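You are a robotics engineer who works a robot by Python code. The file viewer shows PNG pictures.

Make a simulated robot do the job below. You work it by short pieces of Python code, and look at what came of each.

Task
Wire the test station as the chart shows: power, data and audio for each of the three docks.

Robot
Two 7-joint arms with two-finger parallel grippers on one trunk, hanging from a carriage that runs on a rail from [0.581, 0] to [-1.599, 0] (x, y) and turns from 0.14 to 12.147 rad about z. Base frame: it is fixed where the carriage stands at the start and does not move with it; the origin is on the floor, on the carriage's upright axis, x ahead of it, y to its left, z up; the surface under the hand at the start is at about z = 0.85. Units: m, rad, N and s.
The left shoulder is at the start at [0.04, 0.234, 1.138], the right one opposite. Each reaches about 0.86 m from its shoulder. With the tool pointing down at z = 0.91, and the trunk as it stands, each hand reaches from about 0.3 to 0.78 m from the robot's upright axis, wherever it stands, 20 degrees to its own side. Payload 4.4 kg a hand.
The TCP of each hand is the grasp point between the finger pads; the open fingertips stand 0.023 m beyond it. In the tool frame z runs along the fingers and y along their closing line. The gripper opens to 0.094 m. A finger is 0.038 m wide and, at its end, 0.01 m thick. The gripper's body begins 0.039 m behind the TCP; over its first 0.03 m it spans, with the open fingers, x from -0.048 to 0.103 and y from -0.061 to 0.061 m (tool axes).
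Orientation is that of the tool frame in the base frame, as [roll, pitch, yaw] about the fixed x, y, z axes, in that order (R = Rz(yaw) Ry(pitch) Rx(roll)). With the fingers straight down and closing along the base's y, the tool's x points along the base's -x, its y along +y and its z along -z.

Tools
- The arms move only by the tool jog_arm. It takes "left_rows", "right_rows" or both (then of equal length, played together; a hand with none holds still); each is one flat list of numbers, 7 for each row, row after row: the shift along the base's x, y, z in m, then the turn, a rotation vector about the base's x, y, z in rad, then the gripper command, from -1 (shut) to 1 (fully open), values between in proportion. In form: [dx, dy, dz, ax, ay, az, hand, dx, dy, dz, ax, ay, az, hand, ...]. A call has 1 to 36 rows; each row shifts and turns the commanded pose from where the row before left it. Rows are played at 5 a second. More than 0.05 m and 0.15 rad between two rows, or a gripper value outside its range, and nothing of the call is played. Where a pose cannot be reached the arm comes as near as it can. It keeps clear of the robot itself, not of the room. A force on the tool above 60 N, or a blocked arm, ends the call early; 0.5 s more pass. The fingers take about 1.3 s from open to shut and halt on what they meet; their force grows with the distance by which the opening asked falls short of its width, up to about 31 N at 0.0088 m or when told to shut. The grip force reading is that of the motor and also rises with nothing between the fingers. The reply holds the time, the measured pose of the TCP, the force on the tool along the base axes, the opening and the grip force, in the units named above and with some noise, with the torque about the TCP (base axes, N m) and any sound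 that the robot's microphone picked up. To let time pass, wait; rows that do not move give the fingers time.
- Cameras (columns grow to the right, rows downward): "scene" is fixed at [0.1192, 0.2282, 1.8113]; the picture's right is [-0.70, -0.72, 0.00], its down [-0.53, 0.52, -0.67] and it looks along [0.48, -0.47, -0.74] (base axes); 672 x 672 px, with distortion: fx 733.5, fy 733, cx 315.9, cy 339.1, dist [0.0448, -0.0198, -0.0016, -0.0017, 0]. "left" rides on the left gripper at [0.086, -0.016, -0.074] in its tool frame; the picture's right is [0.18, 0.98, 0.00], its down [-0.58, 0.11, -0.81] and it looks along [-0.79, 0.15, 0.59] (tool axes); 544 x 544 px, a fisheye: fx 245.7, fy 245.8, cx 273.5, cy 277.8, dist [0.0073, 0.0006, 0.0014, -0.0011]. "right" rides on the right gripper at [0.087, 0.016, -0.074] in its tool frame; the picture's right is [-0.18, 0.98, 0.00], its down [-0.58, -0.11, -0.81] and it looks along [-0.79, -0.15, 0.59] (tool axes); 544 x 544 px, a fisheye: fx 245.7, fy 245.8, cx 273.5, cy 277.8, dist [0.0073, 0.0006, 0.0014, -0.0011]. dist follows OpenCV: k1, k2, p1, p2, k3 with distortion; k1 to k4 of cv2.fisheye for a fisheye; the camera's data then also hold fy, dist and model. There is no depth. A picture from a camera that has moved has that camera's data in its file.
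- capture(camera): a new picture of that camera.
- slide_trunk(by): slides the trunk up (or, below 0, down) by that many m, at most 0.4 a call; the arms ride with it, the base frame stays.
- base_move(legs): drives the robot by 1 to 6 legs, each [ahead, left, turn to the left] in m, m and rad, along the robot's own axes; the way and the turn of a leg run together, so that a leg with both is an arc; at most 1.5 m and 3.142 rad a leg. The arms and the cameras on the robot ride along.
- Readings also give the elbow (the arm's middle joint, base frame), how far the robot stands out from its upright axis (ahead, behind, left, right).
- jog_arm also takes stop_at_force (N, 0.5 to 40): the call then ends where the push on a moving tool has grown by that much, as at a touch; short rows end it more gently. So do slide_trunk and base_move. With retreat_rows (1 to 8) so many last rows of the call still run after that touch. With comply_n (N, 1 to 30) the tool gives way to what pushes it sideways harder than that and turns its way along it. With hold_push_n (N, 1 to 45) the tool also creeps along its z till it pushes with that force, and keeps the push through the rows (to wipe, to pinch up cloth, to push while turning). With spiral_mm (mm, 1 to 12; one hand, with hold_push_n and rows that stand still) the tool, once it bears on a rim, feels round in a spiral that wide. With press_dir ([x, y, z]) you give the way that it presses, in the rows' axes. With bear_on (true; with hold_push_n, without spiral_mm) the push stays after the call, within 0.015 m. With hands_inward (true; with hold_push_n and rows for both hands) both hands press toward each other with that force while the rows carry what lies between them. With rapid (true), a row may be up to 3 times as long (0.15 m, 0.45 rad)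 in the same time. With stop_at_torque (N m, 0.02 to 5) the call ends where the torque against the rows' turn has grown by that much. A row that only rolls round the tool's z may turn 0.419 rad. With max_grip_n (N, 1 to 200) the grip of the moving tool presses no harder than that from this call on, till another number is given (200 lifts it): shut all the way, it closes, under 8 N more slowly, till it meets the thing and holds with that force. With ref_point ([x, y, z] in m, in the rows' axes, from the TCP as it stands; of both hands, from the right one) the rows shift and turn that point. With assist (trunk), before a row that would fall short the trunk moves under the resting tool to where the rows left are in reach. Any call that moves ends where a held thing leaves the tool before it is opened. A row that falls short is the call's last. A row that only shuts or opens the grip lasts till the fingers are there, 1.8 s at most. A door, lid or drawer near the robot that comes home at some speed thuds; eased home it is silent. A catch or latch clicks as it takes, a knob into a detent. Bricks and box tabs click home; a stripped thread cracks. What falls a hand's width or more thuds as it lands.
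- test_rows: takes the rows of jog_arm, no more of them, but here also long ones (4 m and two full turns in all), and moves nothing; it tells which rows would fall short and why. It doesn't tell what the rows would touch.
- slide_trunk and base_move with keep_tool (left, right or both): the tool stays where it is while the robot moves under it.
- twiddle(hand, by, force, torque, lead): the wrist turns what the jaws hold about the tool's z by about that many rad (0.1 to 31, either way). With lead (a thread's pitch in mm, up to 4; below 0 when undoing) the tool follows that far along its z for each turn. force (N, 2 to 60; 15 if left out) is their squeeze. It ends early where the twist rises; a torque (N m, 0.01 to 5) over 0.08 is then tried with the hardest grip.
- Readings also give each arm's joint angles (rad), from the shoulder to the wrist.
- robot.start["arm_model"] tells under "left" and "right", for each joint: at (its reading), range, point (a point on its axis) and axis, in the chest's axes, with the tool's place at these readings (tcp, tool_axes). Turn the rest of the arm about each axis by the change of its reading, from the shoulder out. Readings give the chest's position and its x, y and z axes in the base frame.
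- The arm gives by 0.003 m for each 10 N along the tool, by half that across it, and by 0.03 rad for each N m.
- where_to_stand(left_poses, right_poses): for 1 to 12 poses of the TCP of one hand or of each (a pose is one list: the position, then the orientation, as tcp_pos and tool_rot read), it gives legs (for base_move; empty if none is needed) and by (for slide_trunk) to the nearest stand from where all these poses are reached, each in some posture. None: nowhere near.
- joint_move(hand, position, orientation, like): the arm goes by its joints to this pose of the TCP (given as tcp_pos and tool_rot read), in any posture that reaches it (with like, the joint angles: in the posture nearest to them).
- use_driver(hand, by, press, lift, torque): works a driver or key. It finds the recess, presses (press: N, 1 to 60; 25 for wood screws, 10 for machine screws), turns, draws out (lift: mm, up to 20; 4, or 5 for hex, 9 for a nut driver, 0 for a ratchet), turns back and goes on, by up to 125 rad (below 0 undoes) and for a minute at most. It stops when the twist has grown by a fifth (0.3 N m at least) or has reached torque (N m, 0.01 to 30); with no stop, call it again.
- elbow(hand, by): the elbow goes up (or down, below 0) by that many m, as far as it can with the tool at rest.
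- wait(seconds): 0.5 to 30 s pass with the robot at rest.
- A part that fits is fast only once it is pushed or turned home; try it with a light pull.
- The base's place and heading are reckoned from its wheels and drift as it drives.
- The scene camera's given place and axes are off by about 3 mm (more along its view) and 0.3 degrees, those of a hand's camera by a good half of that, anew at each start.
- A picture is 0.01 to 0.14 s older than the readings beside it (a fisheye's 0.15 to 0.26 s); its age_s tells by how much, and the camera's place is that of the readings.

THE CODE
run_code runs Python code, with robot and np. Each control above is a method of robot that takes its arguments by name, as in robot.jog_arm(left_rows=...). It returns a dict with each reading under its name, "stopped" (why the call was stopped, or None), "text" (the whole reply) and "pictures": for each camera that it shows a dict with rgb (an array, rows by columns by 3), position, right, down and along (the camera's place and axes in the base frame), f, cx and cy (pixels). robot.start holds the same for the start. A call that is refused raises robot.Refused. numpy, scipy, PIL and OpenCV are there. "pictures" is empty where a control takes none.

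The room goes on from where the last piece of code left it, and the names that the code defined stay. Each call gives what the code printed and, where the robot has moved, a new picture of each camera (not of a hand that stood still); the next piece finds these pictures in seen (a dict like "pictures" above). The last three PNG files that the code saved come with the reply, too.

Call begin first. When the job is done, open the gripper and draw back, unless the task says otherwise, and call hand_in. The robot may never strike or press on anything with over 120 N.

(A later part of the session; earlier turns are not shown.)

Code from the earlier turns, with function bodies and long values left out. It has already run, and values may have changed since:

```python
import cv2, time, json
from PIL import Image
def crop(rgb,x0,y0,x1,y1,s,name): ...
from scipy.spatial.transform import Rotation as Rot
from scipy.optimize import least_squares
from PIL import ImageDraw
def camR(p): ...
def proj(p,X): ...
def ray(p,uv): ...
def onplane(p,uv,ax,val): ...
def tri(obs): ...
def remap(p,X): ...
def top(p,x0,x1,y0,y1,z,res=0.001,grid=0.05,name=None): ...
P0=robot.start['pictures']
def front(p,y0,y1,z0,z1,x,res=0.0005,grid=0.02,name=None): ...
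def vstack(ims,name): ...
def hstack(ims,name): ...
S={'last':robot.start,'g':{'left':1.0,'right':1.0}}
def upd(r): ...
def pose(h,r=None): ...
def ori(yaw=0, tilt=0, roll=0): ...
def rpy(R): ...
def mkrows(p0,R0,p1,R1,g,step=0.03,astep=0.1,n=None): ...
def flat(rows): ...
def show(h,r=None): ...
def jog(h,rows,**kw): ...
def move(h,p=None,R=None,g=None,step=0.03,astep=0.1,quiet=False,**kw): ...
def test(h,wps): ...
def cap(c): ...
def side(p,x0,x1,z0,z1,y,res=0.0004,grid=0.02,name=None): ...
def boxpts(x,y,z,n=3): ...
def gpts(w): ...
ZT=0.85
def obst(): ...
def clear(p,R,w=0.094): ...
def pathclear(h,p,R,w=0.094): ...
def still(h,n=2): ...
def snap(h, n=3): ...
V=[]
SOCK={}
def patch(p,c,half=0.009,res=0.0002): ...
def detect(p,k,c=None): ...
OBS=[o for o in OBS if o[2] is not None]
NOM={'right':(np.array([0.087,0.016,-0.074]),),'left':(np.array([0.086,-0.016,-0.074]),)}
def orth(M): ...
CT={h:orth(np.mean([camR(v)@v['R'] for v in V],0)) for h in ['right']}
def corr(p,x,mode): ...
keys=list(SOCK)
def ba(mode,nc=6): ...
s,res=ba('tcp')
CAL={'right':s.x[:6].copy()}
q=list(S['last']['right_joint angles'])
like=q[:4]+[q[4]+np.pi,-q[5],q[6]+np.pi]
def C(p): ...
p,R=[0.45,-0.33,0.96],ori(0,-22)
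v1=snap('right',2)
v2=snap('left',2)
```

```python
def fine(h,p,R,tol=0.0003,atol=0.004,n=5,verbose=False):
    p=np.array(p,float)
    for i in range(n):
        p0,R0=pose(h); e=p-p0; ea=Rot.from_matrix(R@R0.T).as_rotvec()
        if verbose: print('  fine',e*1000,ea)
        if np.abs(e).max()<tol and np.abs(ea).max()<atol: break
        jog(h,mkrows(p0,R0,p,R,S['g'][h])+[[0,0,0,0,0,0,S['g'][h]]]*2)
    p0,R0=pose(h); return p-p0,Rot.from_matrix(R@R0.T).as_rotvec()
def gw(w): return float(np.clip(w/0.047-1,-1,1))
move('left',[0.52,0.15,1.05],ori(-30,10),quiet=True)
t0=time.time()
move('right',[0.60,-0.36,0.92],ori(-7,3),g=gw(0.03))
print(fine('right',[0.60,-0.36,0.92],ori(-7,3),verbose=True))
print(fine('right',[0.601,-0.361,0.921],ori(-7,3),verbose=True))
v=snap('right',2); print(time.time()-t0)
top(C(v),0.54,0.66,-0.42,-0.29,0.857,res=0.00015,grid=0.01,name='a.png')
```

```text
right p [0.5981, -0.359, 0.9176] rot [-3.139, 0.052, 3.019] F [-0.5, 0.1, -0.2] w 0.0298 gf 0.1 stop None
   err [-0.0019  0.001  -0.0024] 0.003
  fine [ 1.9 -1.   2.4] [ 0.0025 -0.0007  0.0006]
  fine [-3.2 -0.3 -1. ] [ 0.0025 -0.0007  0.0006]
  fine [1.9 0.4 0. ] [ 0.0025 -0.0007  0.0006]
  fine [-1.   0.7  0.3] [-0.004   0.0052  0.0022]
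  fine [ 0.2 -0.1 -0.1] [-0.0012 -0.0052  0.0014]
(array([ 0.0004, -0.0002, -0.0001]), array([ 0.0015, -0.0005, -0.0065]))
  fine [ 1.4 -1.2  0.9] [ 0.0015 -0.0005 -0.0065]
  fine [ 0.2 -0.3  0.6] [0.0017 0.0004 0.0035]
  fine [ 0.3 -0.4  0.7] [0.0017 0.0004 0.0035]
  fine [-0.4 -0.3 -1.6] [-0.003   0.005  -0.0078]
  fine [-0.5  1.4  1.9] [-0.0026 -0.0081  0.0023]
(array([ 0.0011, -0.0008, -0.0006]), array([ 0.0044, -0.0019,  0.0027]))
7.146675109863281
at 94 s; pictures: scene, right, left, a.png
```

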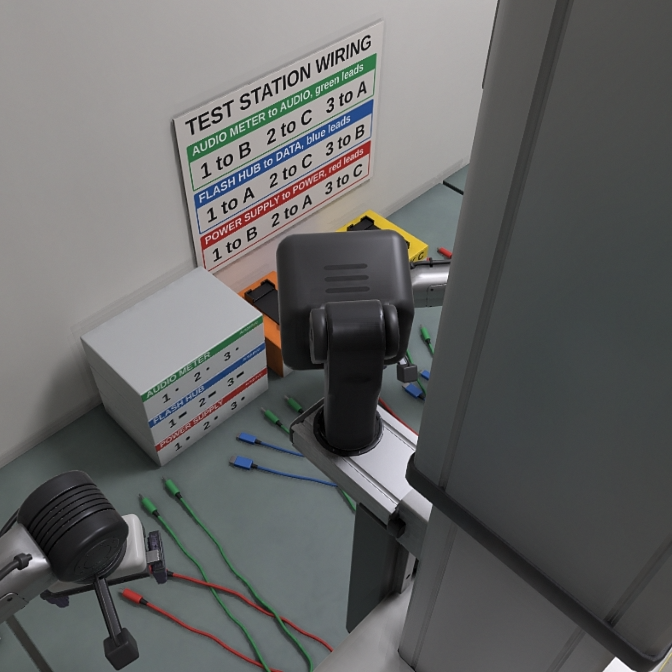

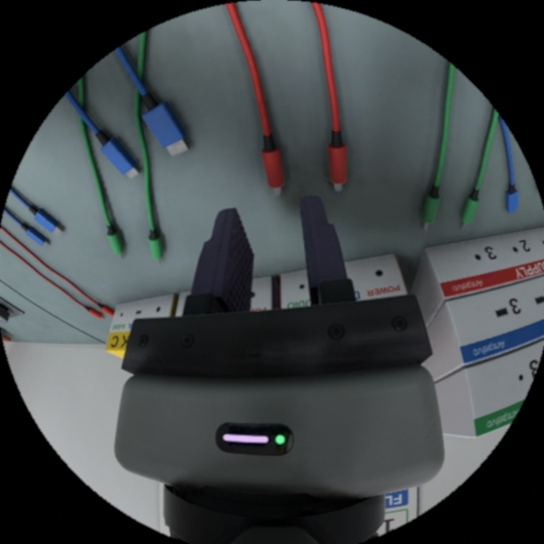

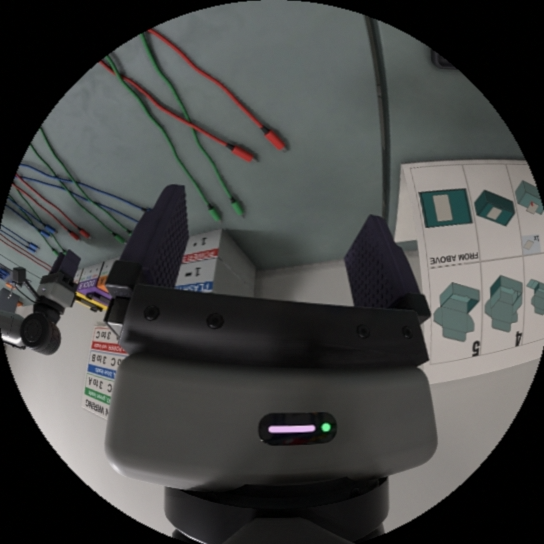

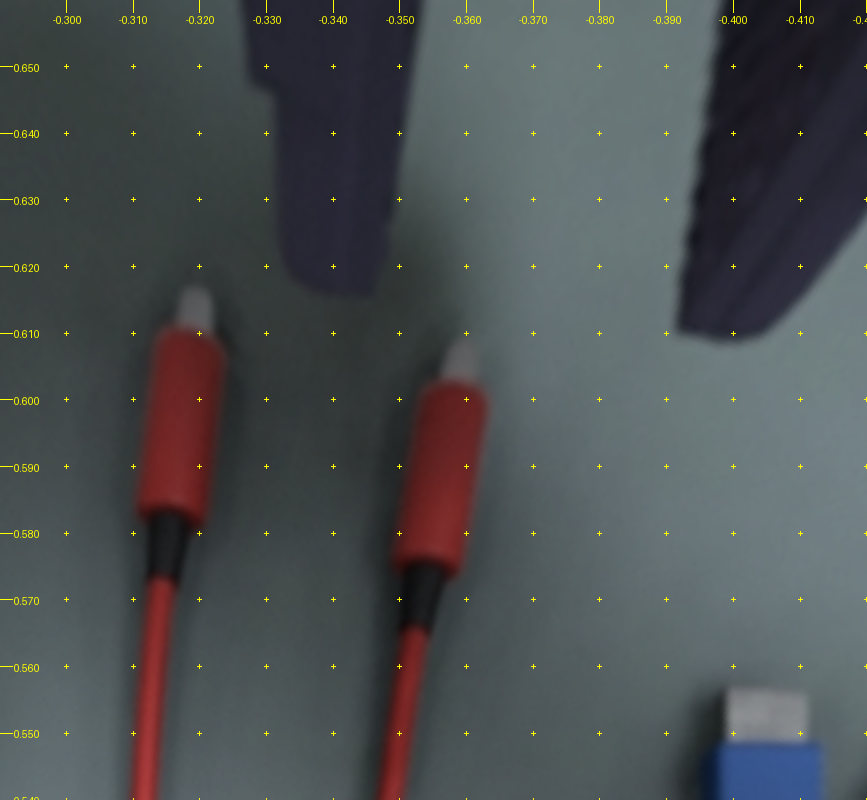

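```python
h='right'; g=S['g'][h]
p0,R0=pose(h); cmd=np.zeros(3)
def rep():
    p,R=pose(h); r=S['last']; print(np.round(cmd*1000,1),'->',np.round((p-p0)*1000,1),np.round(Rot.from_matrix(R@R0.T).as_rotvec()*1000),r['right_joint angles'],r['chest position'])
for ax in (2,1):
  for d in [0.5]*5+[-0.5]*5:
    e=np.zeros(3); e[ax]=d/1000; cmd+=e
    jog(h,[list(e)+[0,0,0,g]]+[[0]*6+[g]]*2); rep()
```

```text
[0.  0.  0.5] -> [ 1.  -0.4  1.9] [0. 0. 0.] [1.381, 1.232, -1.51, 2.058, 1.414, -1.468, 0.956] [0.1591, 0.0004, 1.1415]
[0. 0. 1.] -> [ 1.  -0.5  1.8] [0. 0. 0.] [1.381, 1.232, -1.51, 2.058, 1.414, -1.468, 0.956] [0.1591, 0.0004, 1.1415]
[0.  0.  1.5] -> [-0.3 -0.9  2.3] [0. 0. 0.] [1.382, 1.232, -1.508, 2.058, 1.415, -1.47, 0.956] [0.1591, 0.0004, 1.1415]
[0. 0. 2.] -> [-0.3 -1.   2.3] [0. 0. 0.] [1.382, 1.232, -1.508, 2.058, 1.415, -1.47, 0.956] [0.1591, 0.0004, 1.1415]
[0.  0.  2.5] -> [2.4 0.2 4.2] [0. 0. 0.] [1.382, 1.232, -1.508, 2.058, 1.417, -1.471, 0.956] [0.1591, 0.0004, 1.1415]
[0. 0. 2.] -> [1.2 1.2 3. ] [0. 0. 0.] [1.381, 1.232, -1.508, 2.058, 1.415, -1.47, 0.956] [0.1591, 0.0004, 1.1415]
[0.  0.  1.5] -> [1.2 1.2 3.1] [0. 0. 0.] [1.381, 1.232, -1.508, 2.058, 1.415, -1.47, 0.956] [0.1591, 0.0004, 1.1415]
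[0. 0. 1.] -> [1.2 1.2 3.1] [0. 0. 0.] [1.381, 1.232, -1.508, 2.058, 1.415, -1.47, 0.956] [0.1591, 0.0004, 1.1415]
[0.  0.  0.5] -> [ 1.1 -0.1  2.3] [0. 0. 0.] [1.379, 1.232, -1.51, 2.058, 1.414, -1.468, 0.956] [0.1591, 0.0004, 1.1415]
[0. 0. 0.] -> [1.1 0.  2.4] [0. 0. 0.] [1.379, 1.232, -1.51, 2.058, 1.414, -1.468, 0.956] [0.1591, 0.0004, 1.1415]
[0.  0.5 0. ] -> [ 1.2 -0.7  1.3] [0. 0. 0.] [1.377, 1.229, -1.51, 2.054, 1.412, -1.466, 0.958] [0.1591, 0.0004, 1.1415]
[0. 1. 0.] -> [ 1.2 -0.6  1.4] [0. 0. 0.] [1.377, 1.229, -1.51, 2.054, 1.412, -1.466, 0.958] [0.1591, 0.0004, 1.1415]
[0.  1.5 0. ] -> [0.9 0.4 1.4] [0. 0. 0.] [1.377, 1.229, -1.508, 2.058, 1.414, -1.468, 0.96] [0.1591, 0.0004, 1.1415]
[0. 2. 0.] -> [0.9 0.4 1.3] [0. 0. 0.] [1.377, 1.229, -1.508, 2.058, 1.414, -1.468, 0.96] [0.1591, 0.0004, 1.1415]
[0.  2.5 0. ] -> [0.5 2.6 2.4] [0. 0. 0.] [1.377, 1.229, -1.508, 2.059, 1.412, -1.468, 0.963] [0.1591, 0.0004, 1.1415]
[0. 2. 0.] -> [0.5 2.5 2.4] [0. 0. 0.] [1.377, 1.229, -1.508, 2.059, 1.412, -1.468, 0.963] [0.1591, 0.0004, 1.1415]
[0.  1.5 0. ] -> [2.7 0.6 1.2] [0. 0. 0.] [1.377, 1.229, -1.508, 2.056, 1.412, -1.468, 0.96] [0.1591, 0.0004, 1.1415]
[0. 1. 0.] -> [0.3 2.6 2.6] [0. 0. 0.] [1.377, 1.232, -1.508, 2.058, 1.412, -1.466, 0.958] [0.159, 0.0004, 1.1415]
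[0.  0.5 0. ] -> [0.3 2.5 2.6] [0. 0. 0.] [1.377, 1.232, -1.508, 2.058, 1.412, -1.468, 0.958] [0.1591, 0.0004, 1.1415]
[0. 0. 0.] -> [ 1.4 -1.   1.5] [0. 0. 0.] [1.377, 1.234, -1.508, 2.056, 1.414, -1.466, 0.955] [0.1591, 0.0004, 1.1415]
at 108 s; pictures: scene
```

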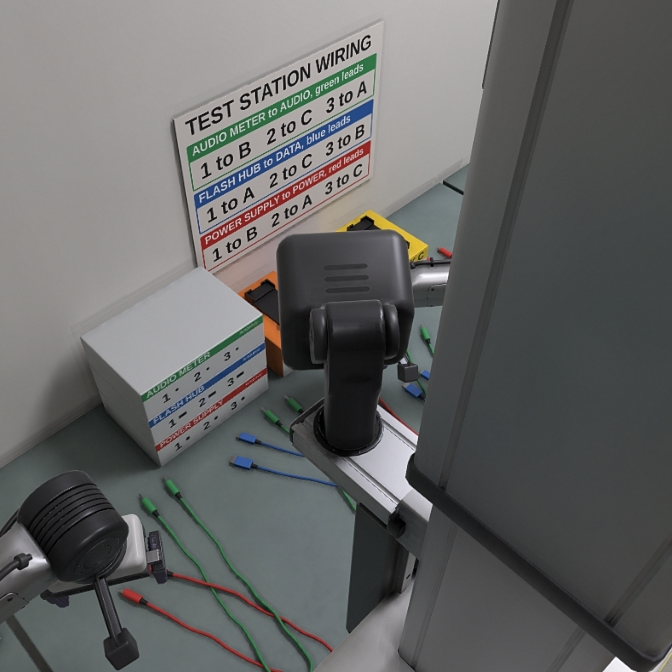

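```python
def grab(h,n=1):
    ps=[robot.capture(camera=h)['pictures'][h] for i in range(n)]
    p=dict(ps[-1]); p['rgb']=np.mean([q['rgb'] for q in ps],0).round().astype(np.uint8); p['tcp'],p['R']=pose(h); p['cam']=h; p['q']=S['last'][h+'_joint angles']; return p
def shifted(p,x):
    q=dict(p); q['position']=p['position']+x[:3]; Cm=camR(p)@Rot.from_rotvec(x[3:6]).as_matrix().T; q['right'],q['down'],q['along']=Cm; return q
def feats(p):
    gray=cv2.cvtColor(p['rgb'],cv2.COLOR_RGB2GRAY); m=np.zeros_like(gray); cv2.circle(m,(272,272),255,255,-1); m[285:,110:455]=0; m[185:,175:365]=0; m[440:]=0
    pts=cv2.goodFeaturesToTrack(gray,200,0.02,5,mask=m)[:,0]; X=[];U=[]
    for uv in pts:
        a=onplane(p,uv,2,0.856); b=onplane(p,uv,0,0.7095)
        if ray(p,uv)[2]<0 and a[0]<0.70: X.append(a);U.append(uv)
        elif (-0.24<b[1]<-0.025 and 0.855<b[2]<1.025) or (-0.64<b[1]<-0.27 and 0.855<b[2]<0.92): X.append(b);U.append(uv)
    return gray,np.array(U,np.float32),np.array(X)
def track(ref,F,p):
    g0,U,X=F; g1=cv2.cvtColor(p['rgb'],cv2.COLOR_RGB2GRAY)
    U1,st,_=cv2.calcOpticalFlowPyrLK(g0,g1,U[:,None],None,winSize=(13,13),maxLevel=2); ok=st[:,0]>0
    s=least_squares(lambda x:(proj(shifted(ref,x),X[ok])-U1[ok,0]).ravel(),np.zeros(6),loss='soft_l1',f_scale=0.1,x_scale=1e-3)
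    x=s.x; return x[:3]+np.cross(x[3:],ref['tcp']-ref['position']),x[3:]
ref=C(grab(h,2)); F=feats(ref); print(len(F[1])); cmd=np.zeros(3); p0=ref['tcp']
for ax in (2,1):
  for d in [0.3]*5+[-0.3]*5+[2,-2]:
    e=np.zeros(3); e[ax]=d/1000; cmd+=e
    jog(h,[list(e)+[0,0,0,g]]+[[0]*6+[g]]*2); a,b=track(ref,F,grab(h,1)); print(np.round(cmd*1000,1),'vis',np.round(a*1000,2),np.round(b*1000,1),'read',np.round((pose(h)[0]-p0)*1000,1))
```

```text
125
[0.  0.  0.3] vis [0.09 0.11 0.18] [-0.9  0.9  0.4] read [-0.1  0.   0. ]
[0.  0.  0.6] vis [ 0.73  0.69 -0.01] [-0.3  0.1  0.1] read [1.2 1.  0. ]
[0.  0.  0.9] vis [0.78 0.76 1.18] [-0.8  0.6  0.6] read [-0.5  0.9  1. ]
[0.  0.  1.2] vis [0.79 0.71 1.17] [-1.   0.6  0.5] read [-0.5  0.8  0.9]
[0.  0.  1.5] vis [0.62 0.63 0.91] [-0.1 -0.1  0.2] read [-0.5  0.9  0.9]
[0.  0.  1.2] vis [0.8  0.76 1.2 ] [-1.1  0.6  0.5] read [-0.5  0.9  0.9]
[0.  0.  0.9] vis [0.77 0.74 1.15] [-0.9  0.6  0.5] read [-0.5  0.9  0.9]
[0.  0.  0.6] vis [0.13 1.57 1.18] [-0.9  1.   1.2] read [0.5 1.  0.8]
[0.  0.  0.3] vis [-0.01  1.3   0.94] [-0.2  0.1  0.6] read [0.5 0.9 0.8]
[0. 0. 0.] vis [-0.05  1.29 -0.12] [-0.3 -0.1  0.4] read [-0.5  1.4 -0.7]
[0. 0. 2.] vis [0.9  0.64 2.05] [-0.8  0.4  0.2] read [0.  1.  0.1]
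[0. 0. 0.] vis [ 0.72  0.65 -0.32] [-0.6  0.6  0.2] read [ 1.   0.9 -0.4]
[0.  0.3 0. ] vis [ 0.9   0.97 -0.76] [ 0.1 -0.4  0.3] read [ 2.6  0.9 -0.8]
[0.  0.6 0. ] vis [ 0.72  2.11 -0.54] [-0.5  0.   1.1] read [-1.   2.6 -1.5]
[0.  0.9 0. ] vis [ 0.54  1.86 -0.8 ] [-0.1 -0.5  0.2] read [-1.   2.5 -1.5]
[0.  1.2 0. ] vis [ 0.68  1.92 -0.63] [-0.4  0.1  0.5] read [-1.   2.6 -1.5]
[0.  1.5 0. ] vis [ 0.68  3.4  -0.62] [-0.5  0.5  0.5] read [-0.4  3.3 -0.2]
[0.  1.2 0. ] vis [ 0.83  3.49 -0.48] [-0.9  1.5  0.6] read [-0.4  3.3 -0.2]
[0.  0.9 0. ] vis [0.6  1.79 0.28] [-0.3 -0.2  0.2] read [-0.2  1.7 -0.3]
[0.  0.6 0. ] vis [0.57 1.93 0.18] [-0.  -0.4  0.1] read [-0.3  1.7 -0.4]
[0.  0.3 0. ] vis [ 0.07  1.4  -0.56] [-1.1  1.1  0.9] read [ 0.3  1.7 -1.2]
[0. 0. 0.] vis [-0.07  1.17 -0.82] [-0.1 -0.   0.2] read [ 0.3  1.6 -1.2]
[0. 2. 0.] vis [0.05 2.78 0.26] [-0.6  0.1  0.7] read [-0.7  4.1  0.2]
[0. 0. 0.] vis [0.17 1.29 0.48] [-0.9  0.7  0.6] read [-0.3  1.3  0.1]
at 124 s; pictures: scene
```

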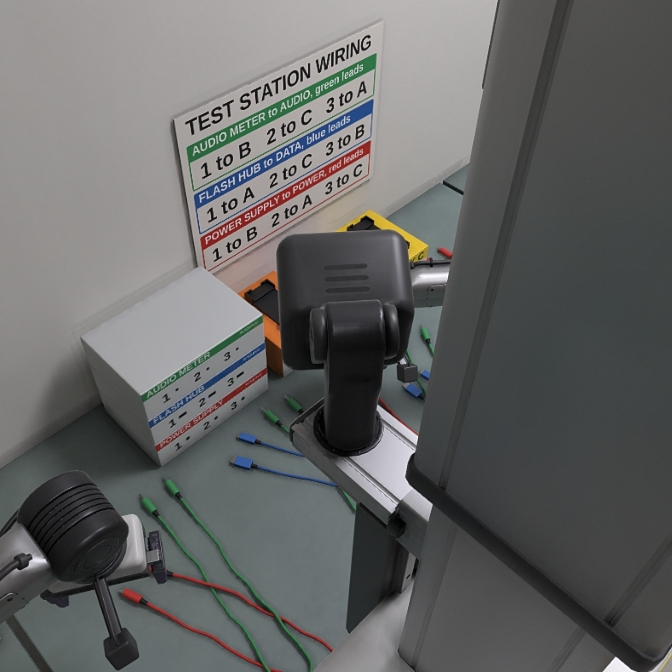

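```python
# bundle adjustment with a free correction per view
CV=[C(v) for v in V]; n=len(V)
X0=np.array([SOCK[k] for k in keys])
def f(x):
    cs=[shifted(CV[i],x[6*i:6*i+6]) for i in range(n)]; X=x[6*n:].reshape(-1,3)
    pri=(x[:6*n].reshape(-1,6)/np.array([.0008]*3+[.004]*3)).ravel()
    return np.concatenate([(proj(cs[i],X[keys.index(k)])-uv)/0.12 for i,k,uv in OBS]+[pri,(X[:,0]-X[:,0].mean())/0.0005])
s=least_squares(f,np.r_[np.zeros(6*n),X0.ravel()],x_scale=1e-3,loss='soft_l1',f_scale=2)
print('rms px',0.12*s.fun[:2*len(OBS)].std())
XS=s.x[6*n:].reshape(-1,3)
for k,X in zip(keys,XS): print(k,np.round(X*1000,2))
print(np.round(s.x[:6*n].reshape(-1,6)*1000,1))
```

```text
rms px 0.0204071071450502
p1 [710.09 -74.42 873.84]
d1 [710.09 -74.26 934.34]
a1 [709.95 -74.1  994.92]
p2 [ 709.96 -129.4   873.99]
d2 [ 710.03 -129.2   934.46]
a2 [ 709.96 -129.04  995.01]
p3 [ 709.93 -184.36  874.09]
d3 [ 709.95 -184.2   934.58]
a3 [ 710.02 -183.99  995.11]
pA [ 709.92 -292.35  871.22]
dA [ 709.96 -329.39  871.23]
aA [ 709.94 -366.44  871.25]
pB [ 709.96 -417.47  871.35]
dB [ 709.89 -454.52  871.42]
aB [ 709.87 -491.58  871.46]
pC [ 709.82 -542.61  871.57]
dC [ 709.82 -579.66  871.62]
aC [ 709.85 -616.8   871.64]
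[[ 0.3  0.3 -0.2  0.8 -0.6  0.3]
 [ 0.5  0.6 -0.1  1.1 -0.6 -0.3]
 [ 0.2  0.2 -0.2 -2.6  0.3 -0.2]
 [-0.1 -0.6  0.6 -2.  -2.3 -0.3]
 [-0.2 -0.2 -0.2 -0.5  1.2  1.3]
 [-0.4  0.1  0.5 -1.  -1.4  1.5]
 [ 0.5  0.1 -0.1 -0.1 -1.9  1.3]
 [ 0.5  0.4 -0.4  0.8  1.   0.8]
 [-1.  -0.6  0.3  1.5 -0.5  1. ]
 [-0.4  0.6 -0.4  1.3  2.5  1.4]
 [-0.2  0.1  0.6  0.3 -0.7  0.4]
 [ 0.3 -0.2 -0.3  0.9  0.3 -1. ]
 [ 0.2 -0.7 -0.1  0.3 -0.3 -0.4]
 [-0.2  0.  -0.1 -1.2 -0.5  1.9]
 [ 0.  -0.   0.  -0.2 -0.1  0.4]]
at 124 s; pictures: none, as the robot has not moved
```

```python
CV=[shifted(CV[i],s.x[6*i:6*i+6]) for i in range(n)]
for k,X in zip(keys,XS): SOCK[k]=X.copy()
XF=0.7099
def toolcam(h):
    # camera in the tool frame
    p=dict(P0[h]); p['tcp']=np.zeros(3); p['R']=np.eye(3); p['cam']=h; return corr(p,CAL.get(h,np.zeros(6)),'tcp')
CT['left']=orth(camR(v2)@v2['R'])
def gmask(h,w):
    tc=toolcam(h); m=np.zeros((544,544),np.uint8); cv2.circle(m,(272,272),262,255,-1)
    bs=[boxpts((-.03,.029),(-.064,.064),(-.1,-.035),6),boxpts((-.04,.04),(-.04,.04),(-.14,-.09),6)]
    for sg in (1,-1):
        bs.append(boxpts((-.02,.02),(sg*(w/2-.001),sg*(w/2+.015)),(-.03,.024),5)); bs.append(boxpts((-.021,.021),(sg*(w/2-.001),sg*(w/2+.019)),(-.04,-.022),5))
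    for b in bs: cv2.fillConvexPoly(m,cv2.convexHull(proj(tc,b).astype(np.int32)),0)
    return cv2.erode(m,np.ones((7,7),np.uint8))
RES=0.00025; MY0,MZ0=-0.015,1.04
ys=MY0-np.arange(2540)*RES; zs=MZ0-np.arange(770)*RES
GX=np.stack(np.broadcast_arrays(XF,ys[None,:],zs[:,None]),-1)
def addviews(views,ws):
    acc=np.zeros(GX.shape); W=np.zeros(GX.shape[:2])
    for v,w in zip(views,ws):
        uv=proj(v,GX).astype(np.float32); im=cv2.remap(v['rgb'],uv[...,0],uv[...,1],cv2.INTER_CUBIC).astype(float)
        m=cv2.remap(cv2.GaussianBlur(gmask(v['cam'],w),(0,0),2),uv[...,0],uv[...,1],cv2.INTER_LINEAR)/255.
        d=GX-v['position']; D=np.linalg.norm(d,axis=-1); wt=(m**4)*((d[...,0]/D)/D**2/50)**4
        acc+=im*wt[...,None]; W+=wt
    return (acc/np.maximum(W,1e-20)[...,None]).clip(0,255).astype(np.uint8),W
ORT,W=addviews(CV,[0.094]*n)
Image.fromarray(ORT).resize((1270,385),Image.LANCZOS).save('a.png')
v=grab('right'); im=v['rgb'].copy(); im[gmask('right',0.03)==0]//=2; im[...,2][gmask('right',0.03)==0]+=60; Image.fromarray(im).save('b.png')
```

```text
at 124 s; pictures: a.png, b.png
```

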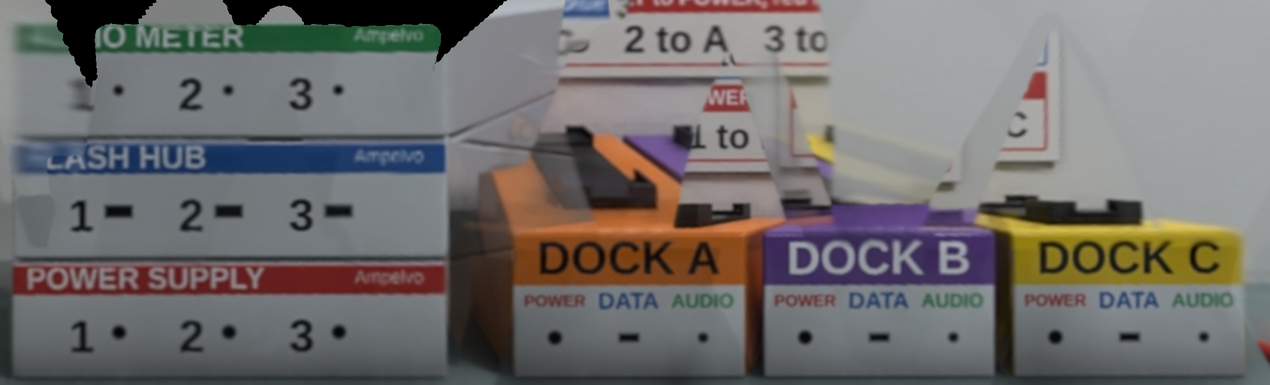

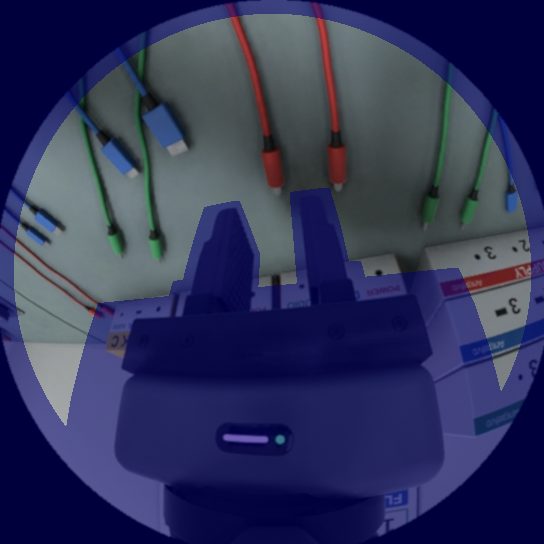

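```python
BODY={'right':[(122,320),(415,293),(432,355),(445,440),(440,485),(385,495),(385,544),(163,544),(163,490),(115,460),(118,380)],
      'left':[(135,285),(420,316),(428,365),(437,430),(430,470),(388,485),(388,544),(165,544),(165,490),(105,465),(108,380),(120,345)]}
def gmask(h,w):
    tc=toolcam(h); m=np.zeros((544,544),np.uint8); cv2.circle(m,(272,272),268,255,-1); cv2.fillPoly(m,[np.array(BODY[h],np.int32)],0)
    for sg in (1,-1):
        for b in (boxpts((-.02,.02),(sg*(w/2-.001),sg*(w/2+.0135)),(-.03,.024),5),boxpts((-.021,.021),(sg*(w/2-.001),sg*(w/2+.017)),(-.04,-.022),5)):
            cv2.fillConvexPoly(m,cv2.convexHull(proj(tc,b).astype(np.int32)),0)
    return cv2.erode(m,np.ones((5,5),np.uint8))
FACES=[(-0.236,-0.023,0.855,1.026),(-0.385,-0.274,0.855,0.922),(-0.510,-0.399,0.855,0.922),(-0.635,-0.524,0.855,0.922)]
def lum(im): return im.astype(np.float32)@np.array([.33,.34,.33],np.float32)
HW=20
def mkmap(views,ws):
    global ORT,OG,PC
    ORT,W=addviews(views,ws); OG=lum(ORT); m=np.zeros(OG.shape,np.uint8)
    for y0,y1,z0,z1 in FACES: m[(GX[...,1]>y0+.004)&(GX[...,1]<y1-.004)&(GX[...,2]>z0+.004)&(GX[...,2]<z1-.004)&(W>1e-4)]=255
    e=cv2.goodFeaturesToTrack(cv2.GaussianBlur(OG,(0,0),2),260,0.012,24,mask=m,blockSize=25)[:,0].astype(int)
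    PC=[(int(a),int(b)) for a,b in e]
mkmap(CV,[0.094]*n); print(len(PC))
def locate(p,w=None,verbose=False,its=3,dmax=0.3):
    h=p['cam']; w=p.get('w',S['last'][h+'_width']) if w is None else w
    base=C(p); x=np.zeros(6); gm=gmask(h,w); gray=lum(p['rgb'])
    for it in range(its):
        cur=shifted(base,x); SR=[22,8,5,5][it]; Xs=[];Us=[];Ws=[]
        for c,r in PC:
            X=GX[r,c]; d=X-cur['position']; D=np.linalg.norm(d)
            if D>dmax or d[0]/D<0.4: continue
            g=np.arange(-HW-SR,HW+SR+1)*RES
            uv=proj(cur,np.stack(np.broadcast_arrays(XF,X[1]-g[None,:],X[2]-g[:,None]),-1)).astype(np.float32)
            mm=cv2.remap(gm,uv[...,0],uv[...,1],cv2.INTER_NEAREST)[SR:-SR,SR:-SR]
            if mm.min()==0: continue
            im=cv2.remap(gray,uv[...,0],uv[...,1],cv2.INTER_CUBIC)
            px=D/245.7/(d[0]/D)**.5/RES; sg=max(0.3,np.sqrt(max((0.8*px)**2-2.0**2,0)))
            T=cv2.GaussianBlur(OG[r-HW-8:r+HW+9,c-HW-8:c+HW+9],(0,0),sg)[8:-8,8:-8]
            if T.shape!=(2*HW+1,2*HW+1): continue
            M=cv2.matchTemplate(im,T,cv2.TM_CCOEFF_NORMED); i,j=np.unravel_index(M.argmax(),M.shape)
            if M[i,j]<0.88 or i in(0,2*SR) or j in(0,2*SR): continue
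            Hm=-np.array([[M[i,j+1]-2*M[i,j]+M[i,j-1],(M[i+1,j+1]+M[i-1,j-1]-M[i+1,j-1]-M[i-1,j+1])/4],[0,M[i+1,j]-2*M[i,j]+M[i-1,j]]]); Hm[1,0]=Hm[0,1]
            if np.linalg.eigvalsh(Hm)[0]<0.002: continue
            dj,di=np.linalg.solve(Hm,[(M[i,j+1]-M[i,j-1])/2,(M[i+1,j]-M[i-1,j])/2])
            if max(abs(di),abs(dj))>1.2: continue
            Xs.append(X); Us.append(proj(cur,X-np.array([0,(j+dj-SR)*RES,(i+di-SR)*RES])))
        if len(Xs)<4: print('locate: too few',len(Xs)); base['n']=0; return base
        Xs=np.array(Xs);Us=np.array(Us)
        so=least_squares(lambda x:np.r_[(proj(shifted(base,x),Xs)-Us).ravel()/0.15,x/np.array([.002]*3+[.008]*3)],x,x_scale=1e-3,loss='soft_l1' if it==0 else 'cauchy',f_scale=1.5); x=so.x
    q=shifted(base,x); dR=Rot.from_rotvec(x[3:]).as_matrix()
    q['tcp']=q['position']+dR@(base['tcp']-base['position']); q['R']=dR@base['R']; q['n']=len(Xs); q['rms']=float(np.median(abs(so.fun[:-6]))*0.15); q['raw']=p; q['done']=True
    if verbose: print('locate n',len(Xs),'med px %.2f'%q['rms'],'tcp shift mm',np.round((q['tcp']-base['tcp'])*1000,1),'rot mrad',np.round(x[3:]*1000,1))
    return q
t0=time.time()
LV=[]
for v,cv in zip(V,CV):
    q=locate(v,0.094,True); LV.append(q); print('     vs BA',np.round((q['position']-cv['position'])*1000,2))
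print(time.time()-t0)
```

```text
219
locate n 85 med px 0.06 tcp shift mm [ 0.1  0.2 -0.3] rot mrad [ 1.2 -2.5  0.8]
     vs BA [-0.36 -0.16 -0.33]
locate n 118 med px 0.04 tcp shift mm [ 0.3  0.5 -0. ] rot mrad [ 1.4 -2.3  0.1]
     vs BA [-0.26 -0.07 -0.23]
locate n 75 med px 0.04 tcp shift mm [-0.1  0.1 -0.3] rot mrad [-2.7 -3.2  0.2]
     vs BA [-0.42 -0.04 -0.54]
locate n 72 med px 0.03 tcp shift mm [-0.1 -0.8  0.9] rot mrad [-1.7 -2.6  1.1]
     vs BA [-0.1  -0.25 -0.01]
locate n 74 med px 0.03 tcp shift mm [-0.4 -0.1 -0.6] rot mrad [-0.2 -2.7  2.9]
     vs BA [-0.29 -0.27 -0.68]
locate n 64 med px 0.05 tcp shift mm [-0.6  0.1  0.4] rot mrad [-1.1 -5.7  2.2]
     vs BA [-0.47 -0.15 -0.66]
locate n 55 med px 0.05 tcp shift mm [ 0.6 -0.1 -0.5] rot mrad [ 1.8 -4.2  3.6]
     vs BA [-0.29 -0.7  -0.71]
locate n 74 med px 0.04 tcp shift mm [ 0.2  0.6 -0.9] rot mrad [ 0.6 -4.1  0.1]
     vs BA [-0.43  0.25 -0.96]
locate n 55 med px 0.04 tcp shift mm [-1.2 -0.4  0.4] rot mrad [1.3 0.2 0.4]
     vs BA [-0.23  0.06  0.19]
locate n 47 med px 0.08 tcp shift mm [-0.7  0.9 -0.5] rot mrad [0.8 3.6 0.5]
     vs BA [-0.19  0.22  0.25]
locate n 59 med px 0.05 tcp shift mm [-0.7  0.1  0.7] rot mrad [ 0.7 -2.8  0.6]
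     vs BA [-0.61 -0.06 -0.26]
locate n 71 med px 0.06 tcp shift mm [-0.1 -0.4 -0.3] rot mrad [1.  0.6 0.4]
     vs BA [-0.34 -0.28  0.11]
locate n 98 med px 0.05 tcp shift mm [-0.4 -1.  -0.2] rot mrad [ 0.9 -2.3  0.6]
     vs BA [-0.6  -0.33 -0.4 ]
locate n 59 med px 0.05 tcp shift mm [-0.4  0.1  0.1] rot mrad [-1.7 -0.5  2.3]
     vs BA [-0.24 -0.12  0.03]
locate n 39 med px 0.05 tcp shift mm [-0.2  0.1 -0. ] rot mrad [ 0.4 -2.2 -0.3]
     vs BA [-0.25  0.12 -0.29]
9.36074185371399
at 124 s; pictures: none, as the robot has not moved
```

```python
def look(h,n=1,verbose=False):
    upd(robot.wait(seconds=0.5)); p=grab(h,n); p['w']=S['last'][h+'_width']; return locate(p,verbose=verbose)
def low(p,R,w=0.01):
    return min((R@np.array([a,b,0.023])+p)[2] for a in(-.019,.019) for b in (-w/2-.008,w/2+.008))
move('right',[0.645,-0.375,0.89],ori(0,3),g=gw(0.02))
q=look('right',verbose=True); print(q['tcp'],rpy(q['R']))
r=jog('right',[[0,0,-0.002,0,0,0,S['g']['right']]]*10,stop_at_force=2); print(r['text'][:700])
q=look('right',verbose=True); show('right'); print(q['tcp'],rpy(q['R']),low(q['tcp'],q['R'],0.02))
Image.fromarray(q['rgb'][150:330,170:370][::-1,::-1]).resize((1000,900),Image.LANCZOS).save('a.png')
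jog('right',[[0,0,0.01,0,0,0,S['g']['right']]]*2)
```

```text
right p [0.646, -0.3749, 0.8892] rot [-3.141, 0.056, -3.137] F [-0.4, -1.1, -0.5] w 0.0197 gf 0.1 stop None
   err [ 0.001   0.0001 -0.0008] 0.006
locate n 36 med px 0.04 tcp shift mm [-0.7 -1.2  0.5] rot mrad [-0.4 -6.6 -1.5]
[ 0.6454 -0.376   0.8898] [np.float64(-3.1406200316838), np.float64(0.06261465574822789), np.float64(-3.1384965327194885)]
STOPPED stopped in row 10 (right hand): the force on the tool changed by as much as was asked; the commanded pose now lies on the row's line, as far along as the tool got
time_s: 128.2
left_tcp_pos: [0.52, 0.1492, 1.0498]
left_tool_rot: [-3.139, 0.179, 2.618]
left_contact_force: [0.2, -0.9, 0.2]
left_wrist_torque: [-0.01, 0.0, 0.03]
left_width: 0.0938
left_gripper_force: 0.0
left_joint angles: [1.639, 0.819, -1.389, 2.409, 1.618, -1.604, 1.07]
left_elbow: [0.4735, 0.4875, 1.1639]
right_tcp_pos: [0.6453, -0.3747, 0.8744]
right_tool_rot: [-3.141, 0.056, -3.137]
right_contact_force: [-0.5, -0.6, 0.3]
right_wrist_torque: [0.01, 0.0, 0.01]
right_width: 0.0197
right_gripper_force: 0.2
right_joint angles: [1.297, 1.15, -1.522, 1.857, 1.367, -1.367, 0.723]
right_elbow: [0.3753, -0.563, 1.0964]
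right joints allow a turn about the tool's z of: [2.269, -3.665]
trunk tra
locate n 32 med px 0.04 tcp shift mm [ 0.2 -0.3 -0.5] rot mrad [-0.3 -8.1 -2.5]
right p [0.6453, -0.3747, 0.8744] rot [-3.141, 0.056, -3.137] F [0.8, -0.3, 0.4] w 0.0197 gf 0.1 stop None
[ 0.6455 -0.375   0.8739] [np.float64(-3.140669327475315), np.float64(0.06412323670896414), np.float64(-3.139470570381478)] 0.8497348221315338
at 130 s; pictures: scene, right, a.png
```

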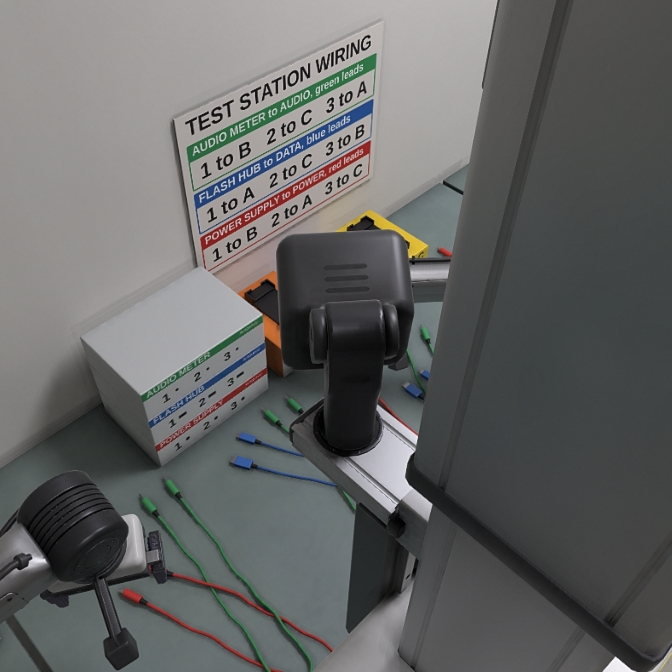

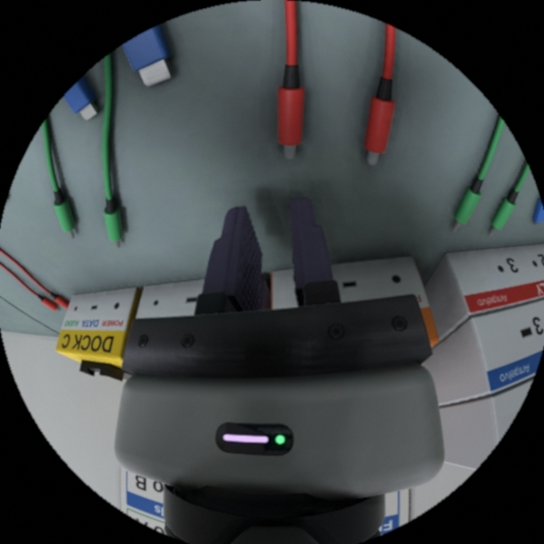

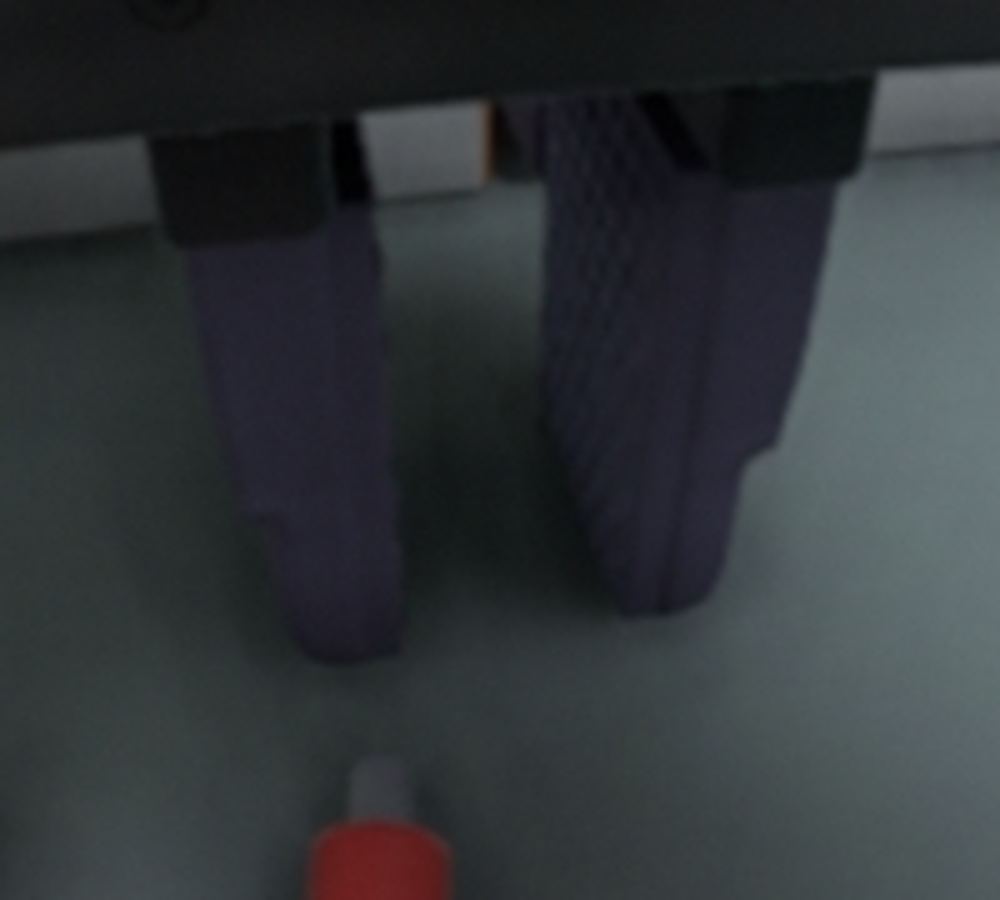

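```python
def colmask(im,col):
    a=im.astype(float); r,g,b=a[...,0],a[...,1],a[...,2]; s=r+g+b+10
    if col=='r': return ((r-np.maximum(g,b))/s>0.15)
    if col=='g': return ((g-np.maximum(r,b))/s>0.085)&(g>25)
    if col=='b': return ((b-g)/s>0.085)&((b-r)/s>0.17)
PZ={'p':0.005,'a':0.0045,'A':0.004,'C':0.00325}; PCOL={'p':'r','a':'g','A':'b','C':'b'}
def findplug(q,guess,kind,yaw0=0,half=0.04,res=0.0002):
    z=ZT+PZ[kind]; g=np.arange(-half,half,res)
    X=np.stack(np.broadcast_arrays(guess[0]-g[:,None],guess[1]-g[None,:],z),-1); im=remap(q,X)
    m=colmask(cv2.GaussianBlur(im,(0,0),1.5),PCOL[kind]).astype(np.uint8)
    m=cv2.morphologyEx(m,cv2.MORPH_CLOSE,np.ones((5,5),np.uint8))
    m=cv2.morphologyEx(m,cv2.MORPH_OPEN,cv2.getStructuringElement(cv2.MORPH_ELLIPSE,(31,31)))
    nl,lab,st,ce=cv2.connectedComponentsWithStats(m)
    out=Image.fromarray(im); d=ImageDraw.Draw(out)
    if nl<2: return None,out
    i=1+np.argmin(np.linalg.norm(ce[1:]-len(g)/2,axis=1)); P=X[lab==i][:,:2]
    rect=cv2.minAreaRect((P*1000).astype(np.float32)); bx=cv2.boxPoints(rect)/1000; c=bx.mean(0)
    e=[bx[1]-bx[0],bx[2]-bx[1]]; e.sort(key=lambda v:-np.linalg.norm(v)); L,Wd=np.linalg.norm(e[0]),np.linalg.norm(e[1]); u=e[0]/L
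    if u@[np.cos(np.radians(yaw0)),np.sin(np.radians(yaw0))]<0: u=-u
    yaw=np.degrees(np.arctan2(u[1],u[0])); px=lambda P:((guess[1]-P[1]+half)/res,(guess[0]-P[0]+half)/res)
    d.polygon([px(b) for b in bx],outline='yellow'); d.line([px(c-u*.03),px(c+u*.03)],fill='cyan'); d.ellipse([px(c+u*.03)[0]-3,px(c+u*.03)[1]-3,px(c+u*.03)[0]+3,px(c+u*.03)[1]+3],fill='cyan')
    d.text((3,3),'%.4f %.4f yaw %.1f L %.1f W %.1f'%(c[0],c[1],yaw,L*1000,Wd*1000),fill='white')
    return dict(c=np.array([c[0],c[1],z],float),yaw=float(yaw),L=L,W=Wd),out
q=look('right',2,True)
o=[findplug(q,g_,k,y) for g_,k,y in [((0.589,-0.356),'p',0),((0.597,-0.317),'p',0),((0.627,-0.478),'a',-30)]]
o+=[findplug(C(v),g_,k,y) for g_,k,y in [((0.589,-0.356),'p',0),((0.537,-0.406),'A',0),((0.54,-0.447),'C',0)]]
vstack([hstack([i for _,i in o[:3]],None),hstack([i for _,i in o[3:]],None)],'a.png')
hstack([top(LV[6],0.69,0.78,-0.53,-0.38,0.926,res=0.0003,grid=0.01),top(P0['scene'],0.69,0.78,-0.53,-0.38,0.926,res=0.0003,grid=0.01)],'b.png')
hstack([front(LV[i],-0.51,-0.39,0.90,0.96,0.732,res=0.0003,grid=0.01) for i in (2,6,5)],'c.png')
```

```text
locate n 36 med px 0.05 tcp shift mm [-0.3 -0.6 -0.2] rot mrad [-0.3 -5.2 -2. ]
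at 130 s; pictures: scene, a.png, b.png, c.png
```

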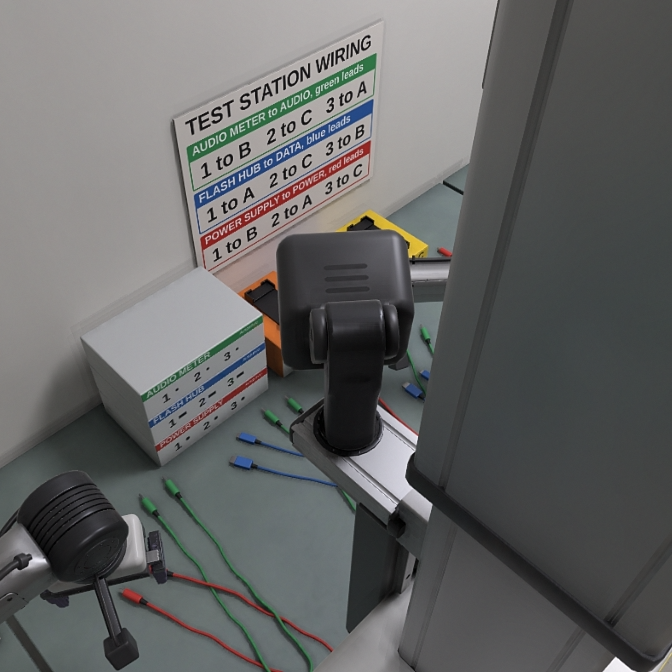

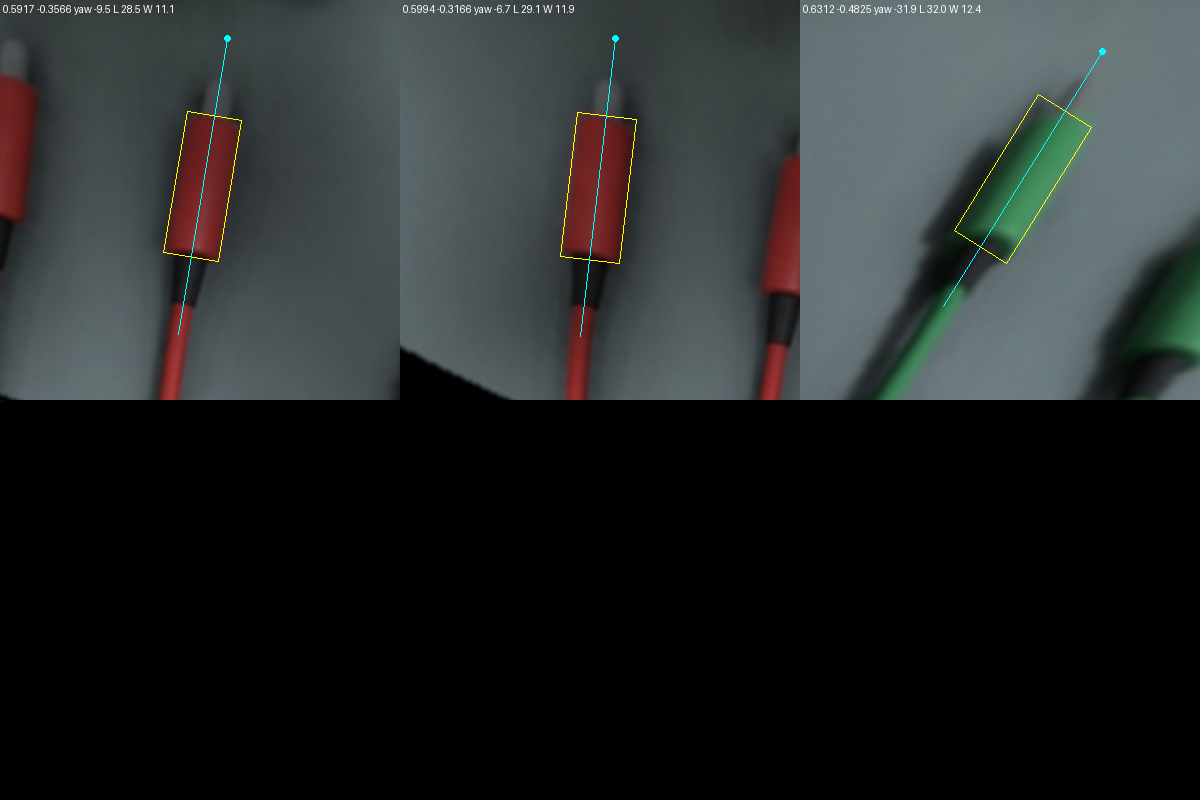

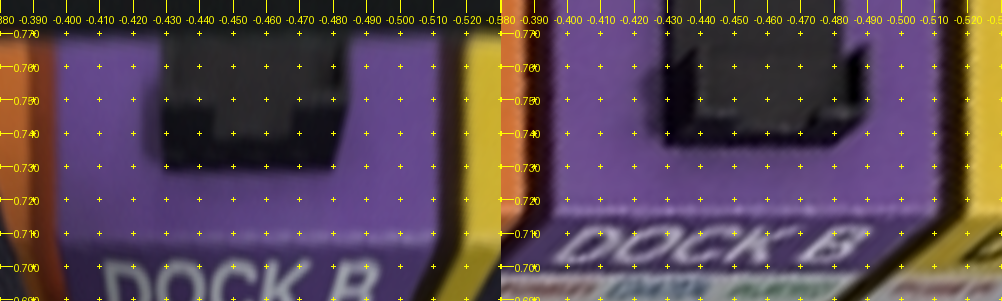

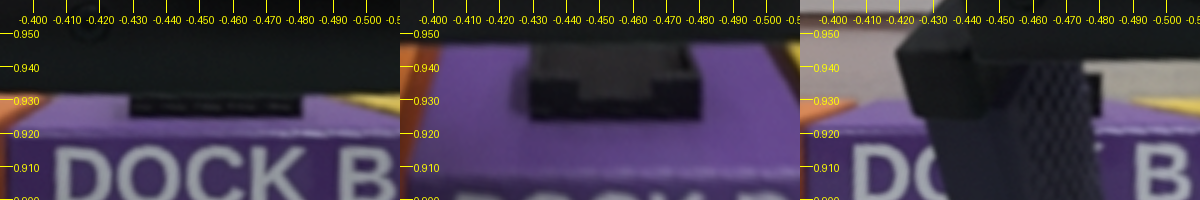

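```python
PL={'p':0.027,'a':0.027,'A':0.026,'C':0.024}; PW={'p':0.011,'a':0.010,'A':0.016,'C':0.012}
def grasp_pose(pl,kind,s,a):
    u=np.array([np.cos(np.radians(pl['yaw'])),np.sin(np.radians(pl['yaw'])),0]); ar=np.radians(a)
    p=pl['c']+u*(PL[kind]/2-s-(0.019*np.cos(ar)+0.023*np.sin(ar))); p[2]=ZT+0.023*np.cos(ar)+0.019*abs(np.sin(ar))
    return p,ori(pl['yaw'],a)
def grip(h,g,**kw):
    r=jog(h,[[0,0,0,0,0,0,g]],**kw); r=jog(h,[[0,0,0,0,0,0,g]]*3); return r
def nudge(h,d,rv=(0,0,0),n=1,rest=2,**kw):
    g=S['g'][h]; return jog(h,[list(np.array(d,float)/n)+list(np.array(rv,float)/n)+[g]]*n+[[0]*6+[g]]*rest,**kw)
def vpose(h):
    q=look(h); return q
def hover(h,pl,kind,s=0.008,a=4,op=0.012,hz=0.016):
    p,R=grasp_pose(pl,kind,s,a)
    move(h,p+[0,0,hz],R,g=gw(PW[kind]+op),quiet=True); still(h,3)
    q=look(h,2); pl2,im=findplug(q,pl['c'],kind,pl['yaw']); return q,pl2,im
def down(h,q,pl,kind,s=0.008,a=4):
    p,R=grasp_pose(pl,kind,s,a); e=p-q['tcp']; rv=Rot.from_matrix(R@q['R'].T).as_rotvec()
    nudge(h,[e[0],e[1],e[2]+0.005],rv,n=2)
    r=jog(h,[[0,0,-0.001,0,0,0,S['g'][h]]]*9,stop_at_force=2.0)
    q=look(h); print('down: tcp err mm',np.round((q['tcp']-p)*1000,1),'n',q.get('n'),'F',S['last'][h+'_contact_force']); return q
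pl=o[0][0]
move('right',[0.60,-0.36,0.915],quiet=True)
q,pl2,im=hover('right',pl,'p'); print(pl,pl2); im.save('a.png')
```

```text
{'c': array([ 0.5917, -0.3566,  0.855 ]), 'yaw': -9.462342262268066, 'L': np.float32(0.028539648), 'W': np.float32(0.011080508)} {'c': array([ 0.5938, -0.3564,  0.855 ]), 'yaw': -9.090446472167969, 'L': np.float32(0.030263066), 'W': np.float32(0.011288435)}
at 133 s; pictures: scene, right, a.png
```

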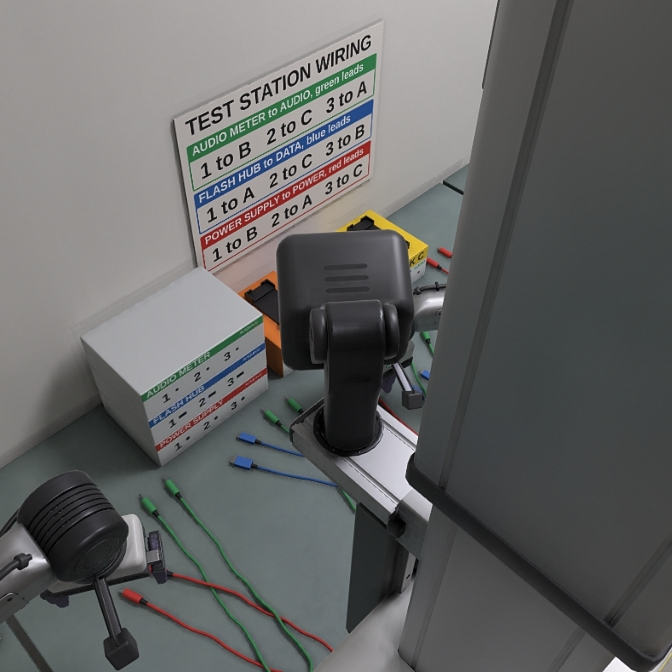

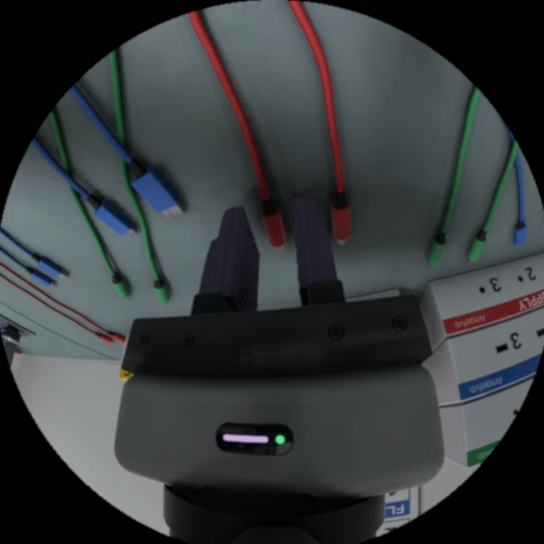

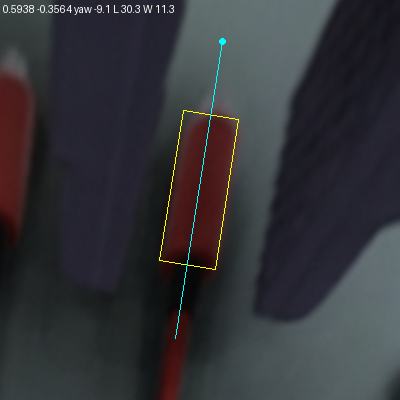

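```python
def merge(pl,pl2):
    u=np.array([np.cos(np.radians(pl['yaw'])),np.sin(np.radians(pl['yaw'])),0]); d=pl2['c']-pl['c']; o=dict(pl); o['c']=pl['c']+d-u*(d@u); return o
pl=merge(pl,pl2)
q=down('right',q,pl,'p')
r=grip('right',-1); show('right')
qg=look('right',2,True); show('right')
INH=dict(c=qg['R'].T@(pl['c']-qg['tcp']),u=qg['R'].T@np.array([np.cos(np.radians(pl['yaw'])),np.sin(np.radians(pl['yaw'])),0])); print(INH)
nudge('right',[0,0,0.03],n=3); show('right')
q=look('right',2,True)
Image.fromarray(q['rgb'][120:320,170:370][::-1,::-1]).resize((800,800),Image.LANCZOS).save('a.png')
```

```text
STOPPED stopped in row 7 (right hand): the force on the tool changed by as much as was asked; the commanded pose now lies on the row's line, as far along as the tool got
down: tcp err mm [-0.6  0.3  0.2] n 13 F [-0.7, 0.5, 0.2]
right p [0.5766, -0.3549, 0.8736] rot [-3.142, 0.075, 2.976] F [-0.8, -0.6, -0.4] w 0.0098 gf 30.8 stop None
locate n 13 med px 0.06 tcp shift mm [0.4 1.1 0.9] rot mrad [-1.4  0.5 -0.8]
right p [0.5766, -0.3549, 0.8736] rot [-3.142, 0.075, 2.976] F [0.9, 0.6, 0.3] w 0.0098 gf 31.4 stop None
{'c': array([-0.0135,  0.0002,  0.0206]), 'u': array([-0.9972,  0.0012,  0.0746])}
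right p [0.5754, -0.353, 0.9036] rot [-3.142, 0.075, 2.976] F [0.5, 0.6, 0.9] w 0.0098 gf 30.8 stop None
locate n 16 med px 0.05 tcp shift mm [ 0.9 -0.1  1. ] rot mrad [-2.   1.1  0.4]
at 140 s; pictures: scene, right, a.png
```

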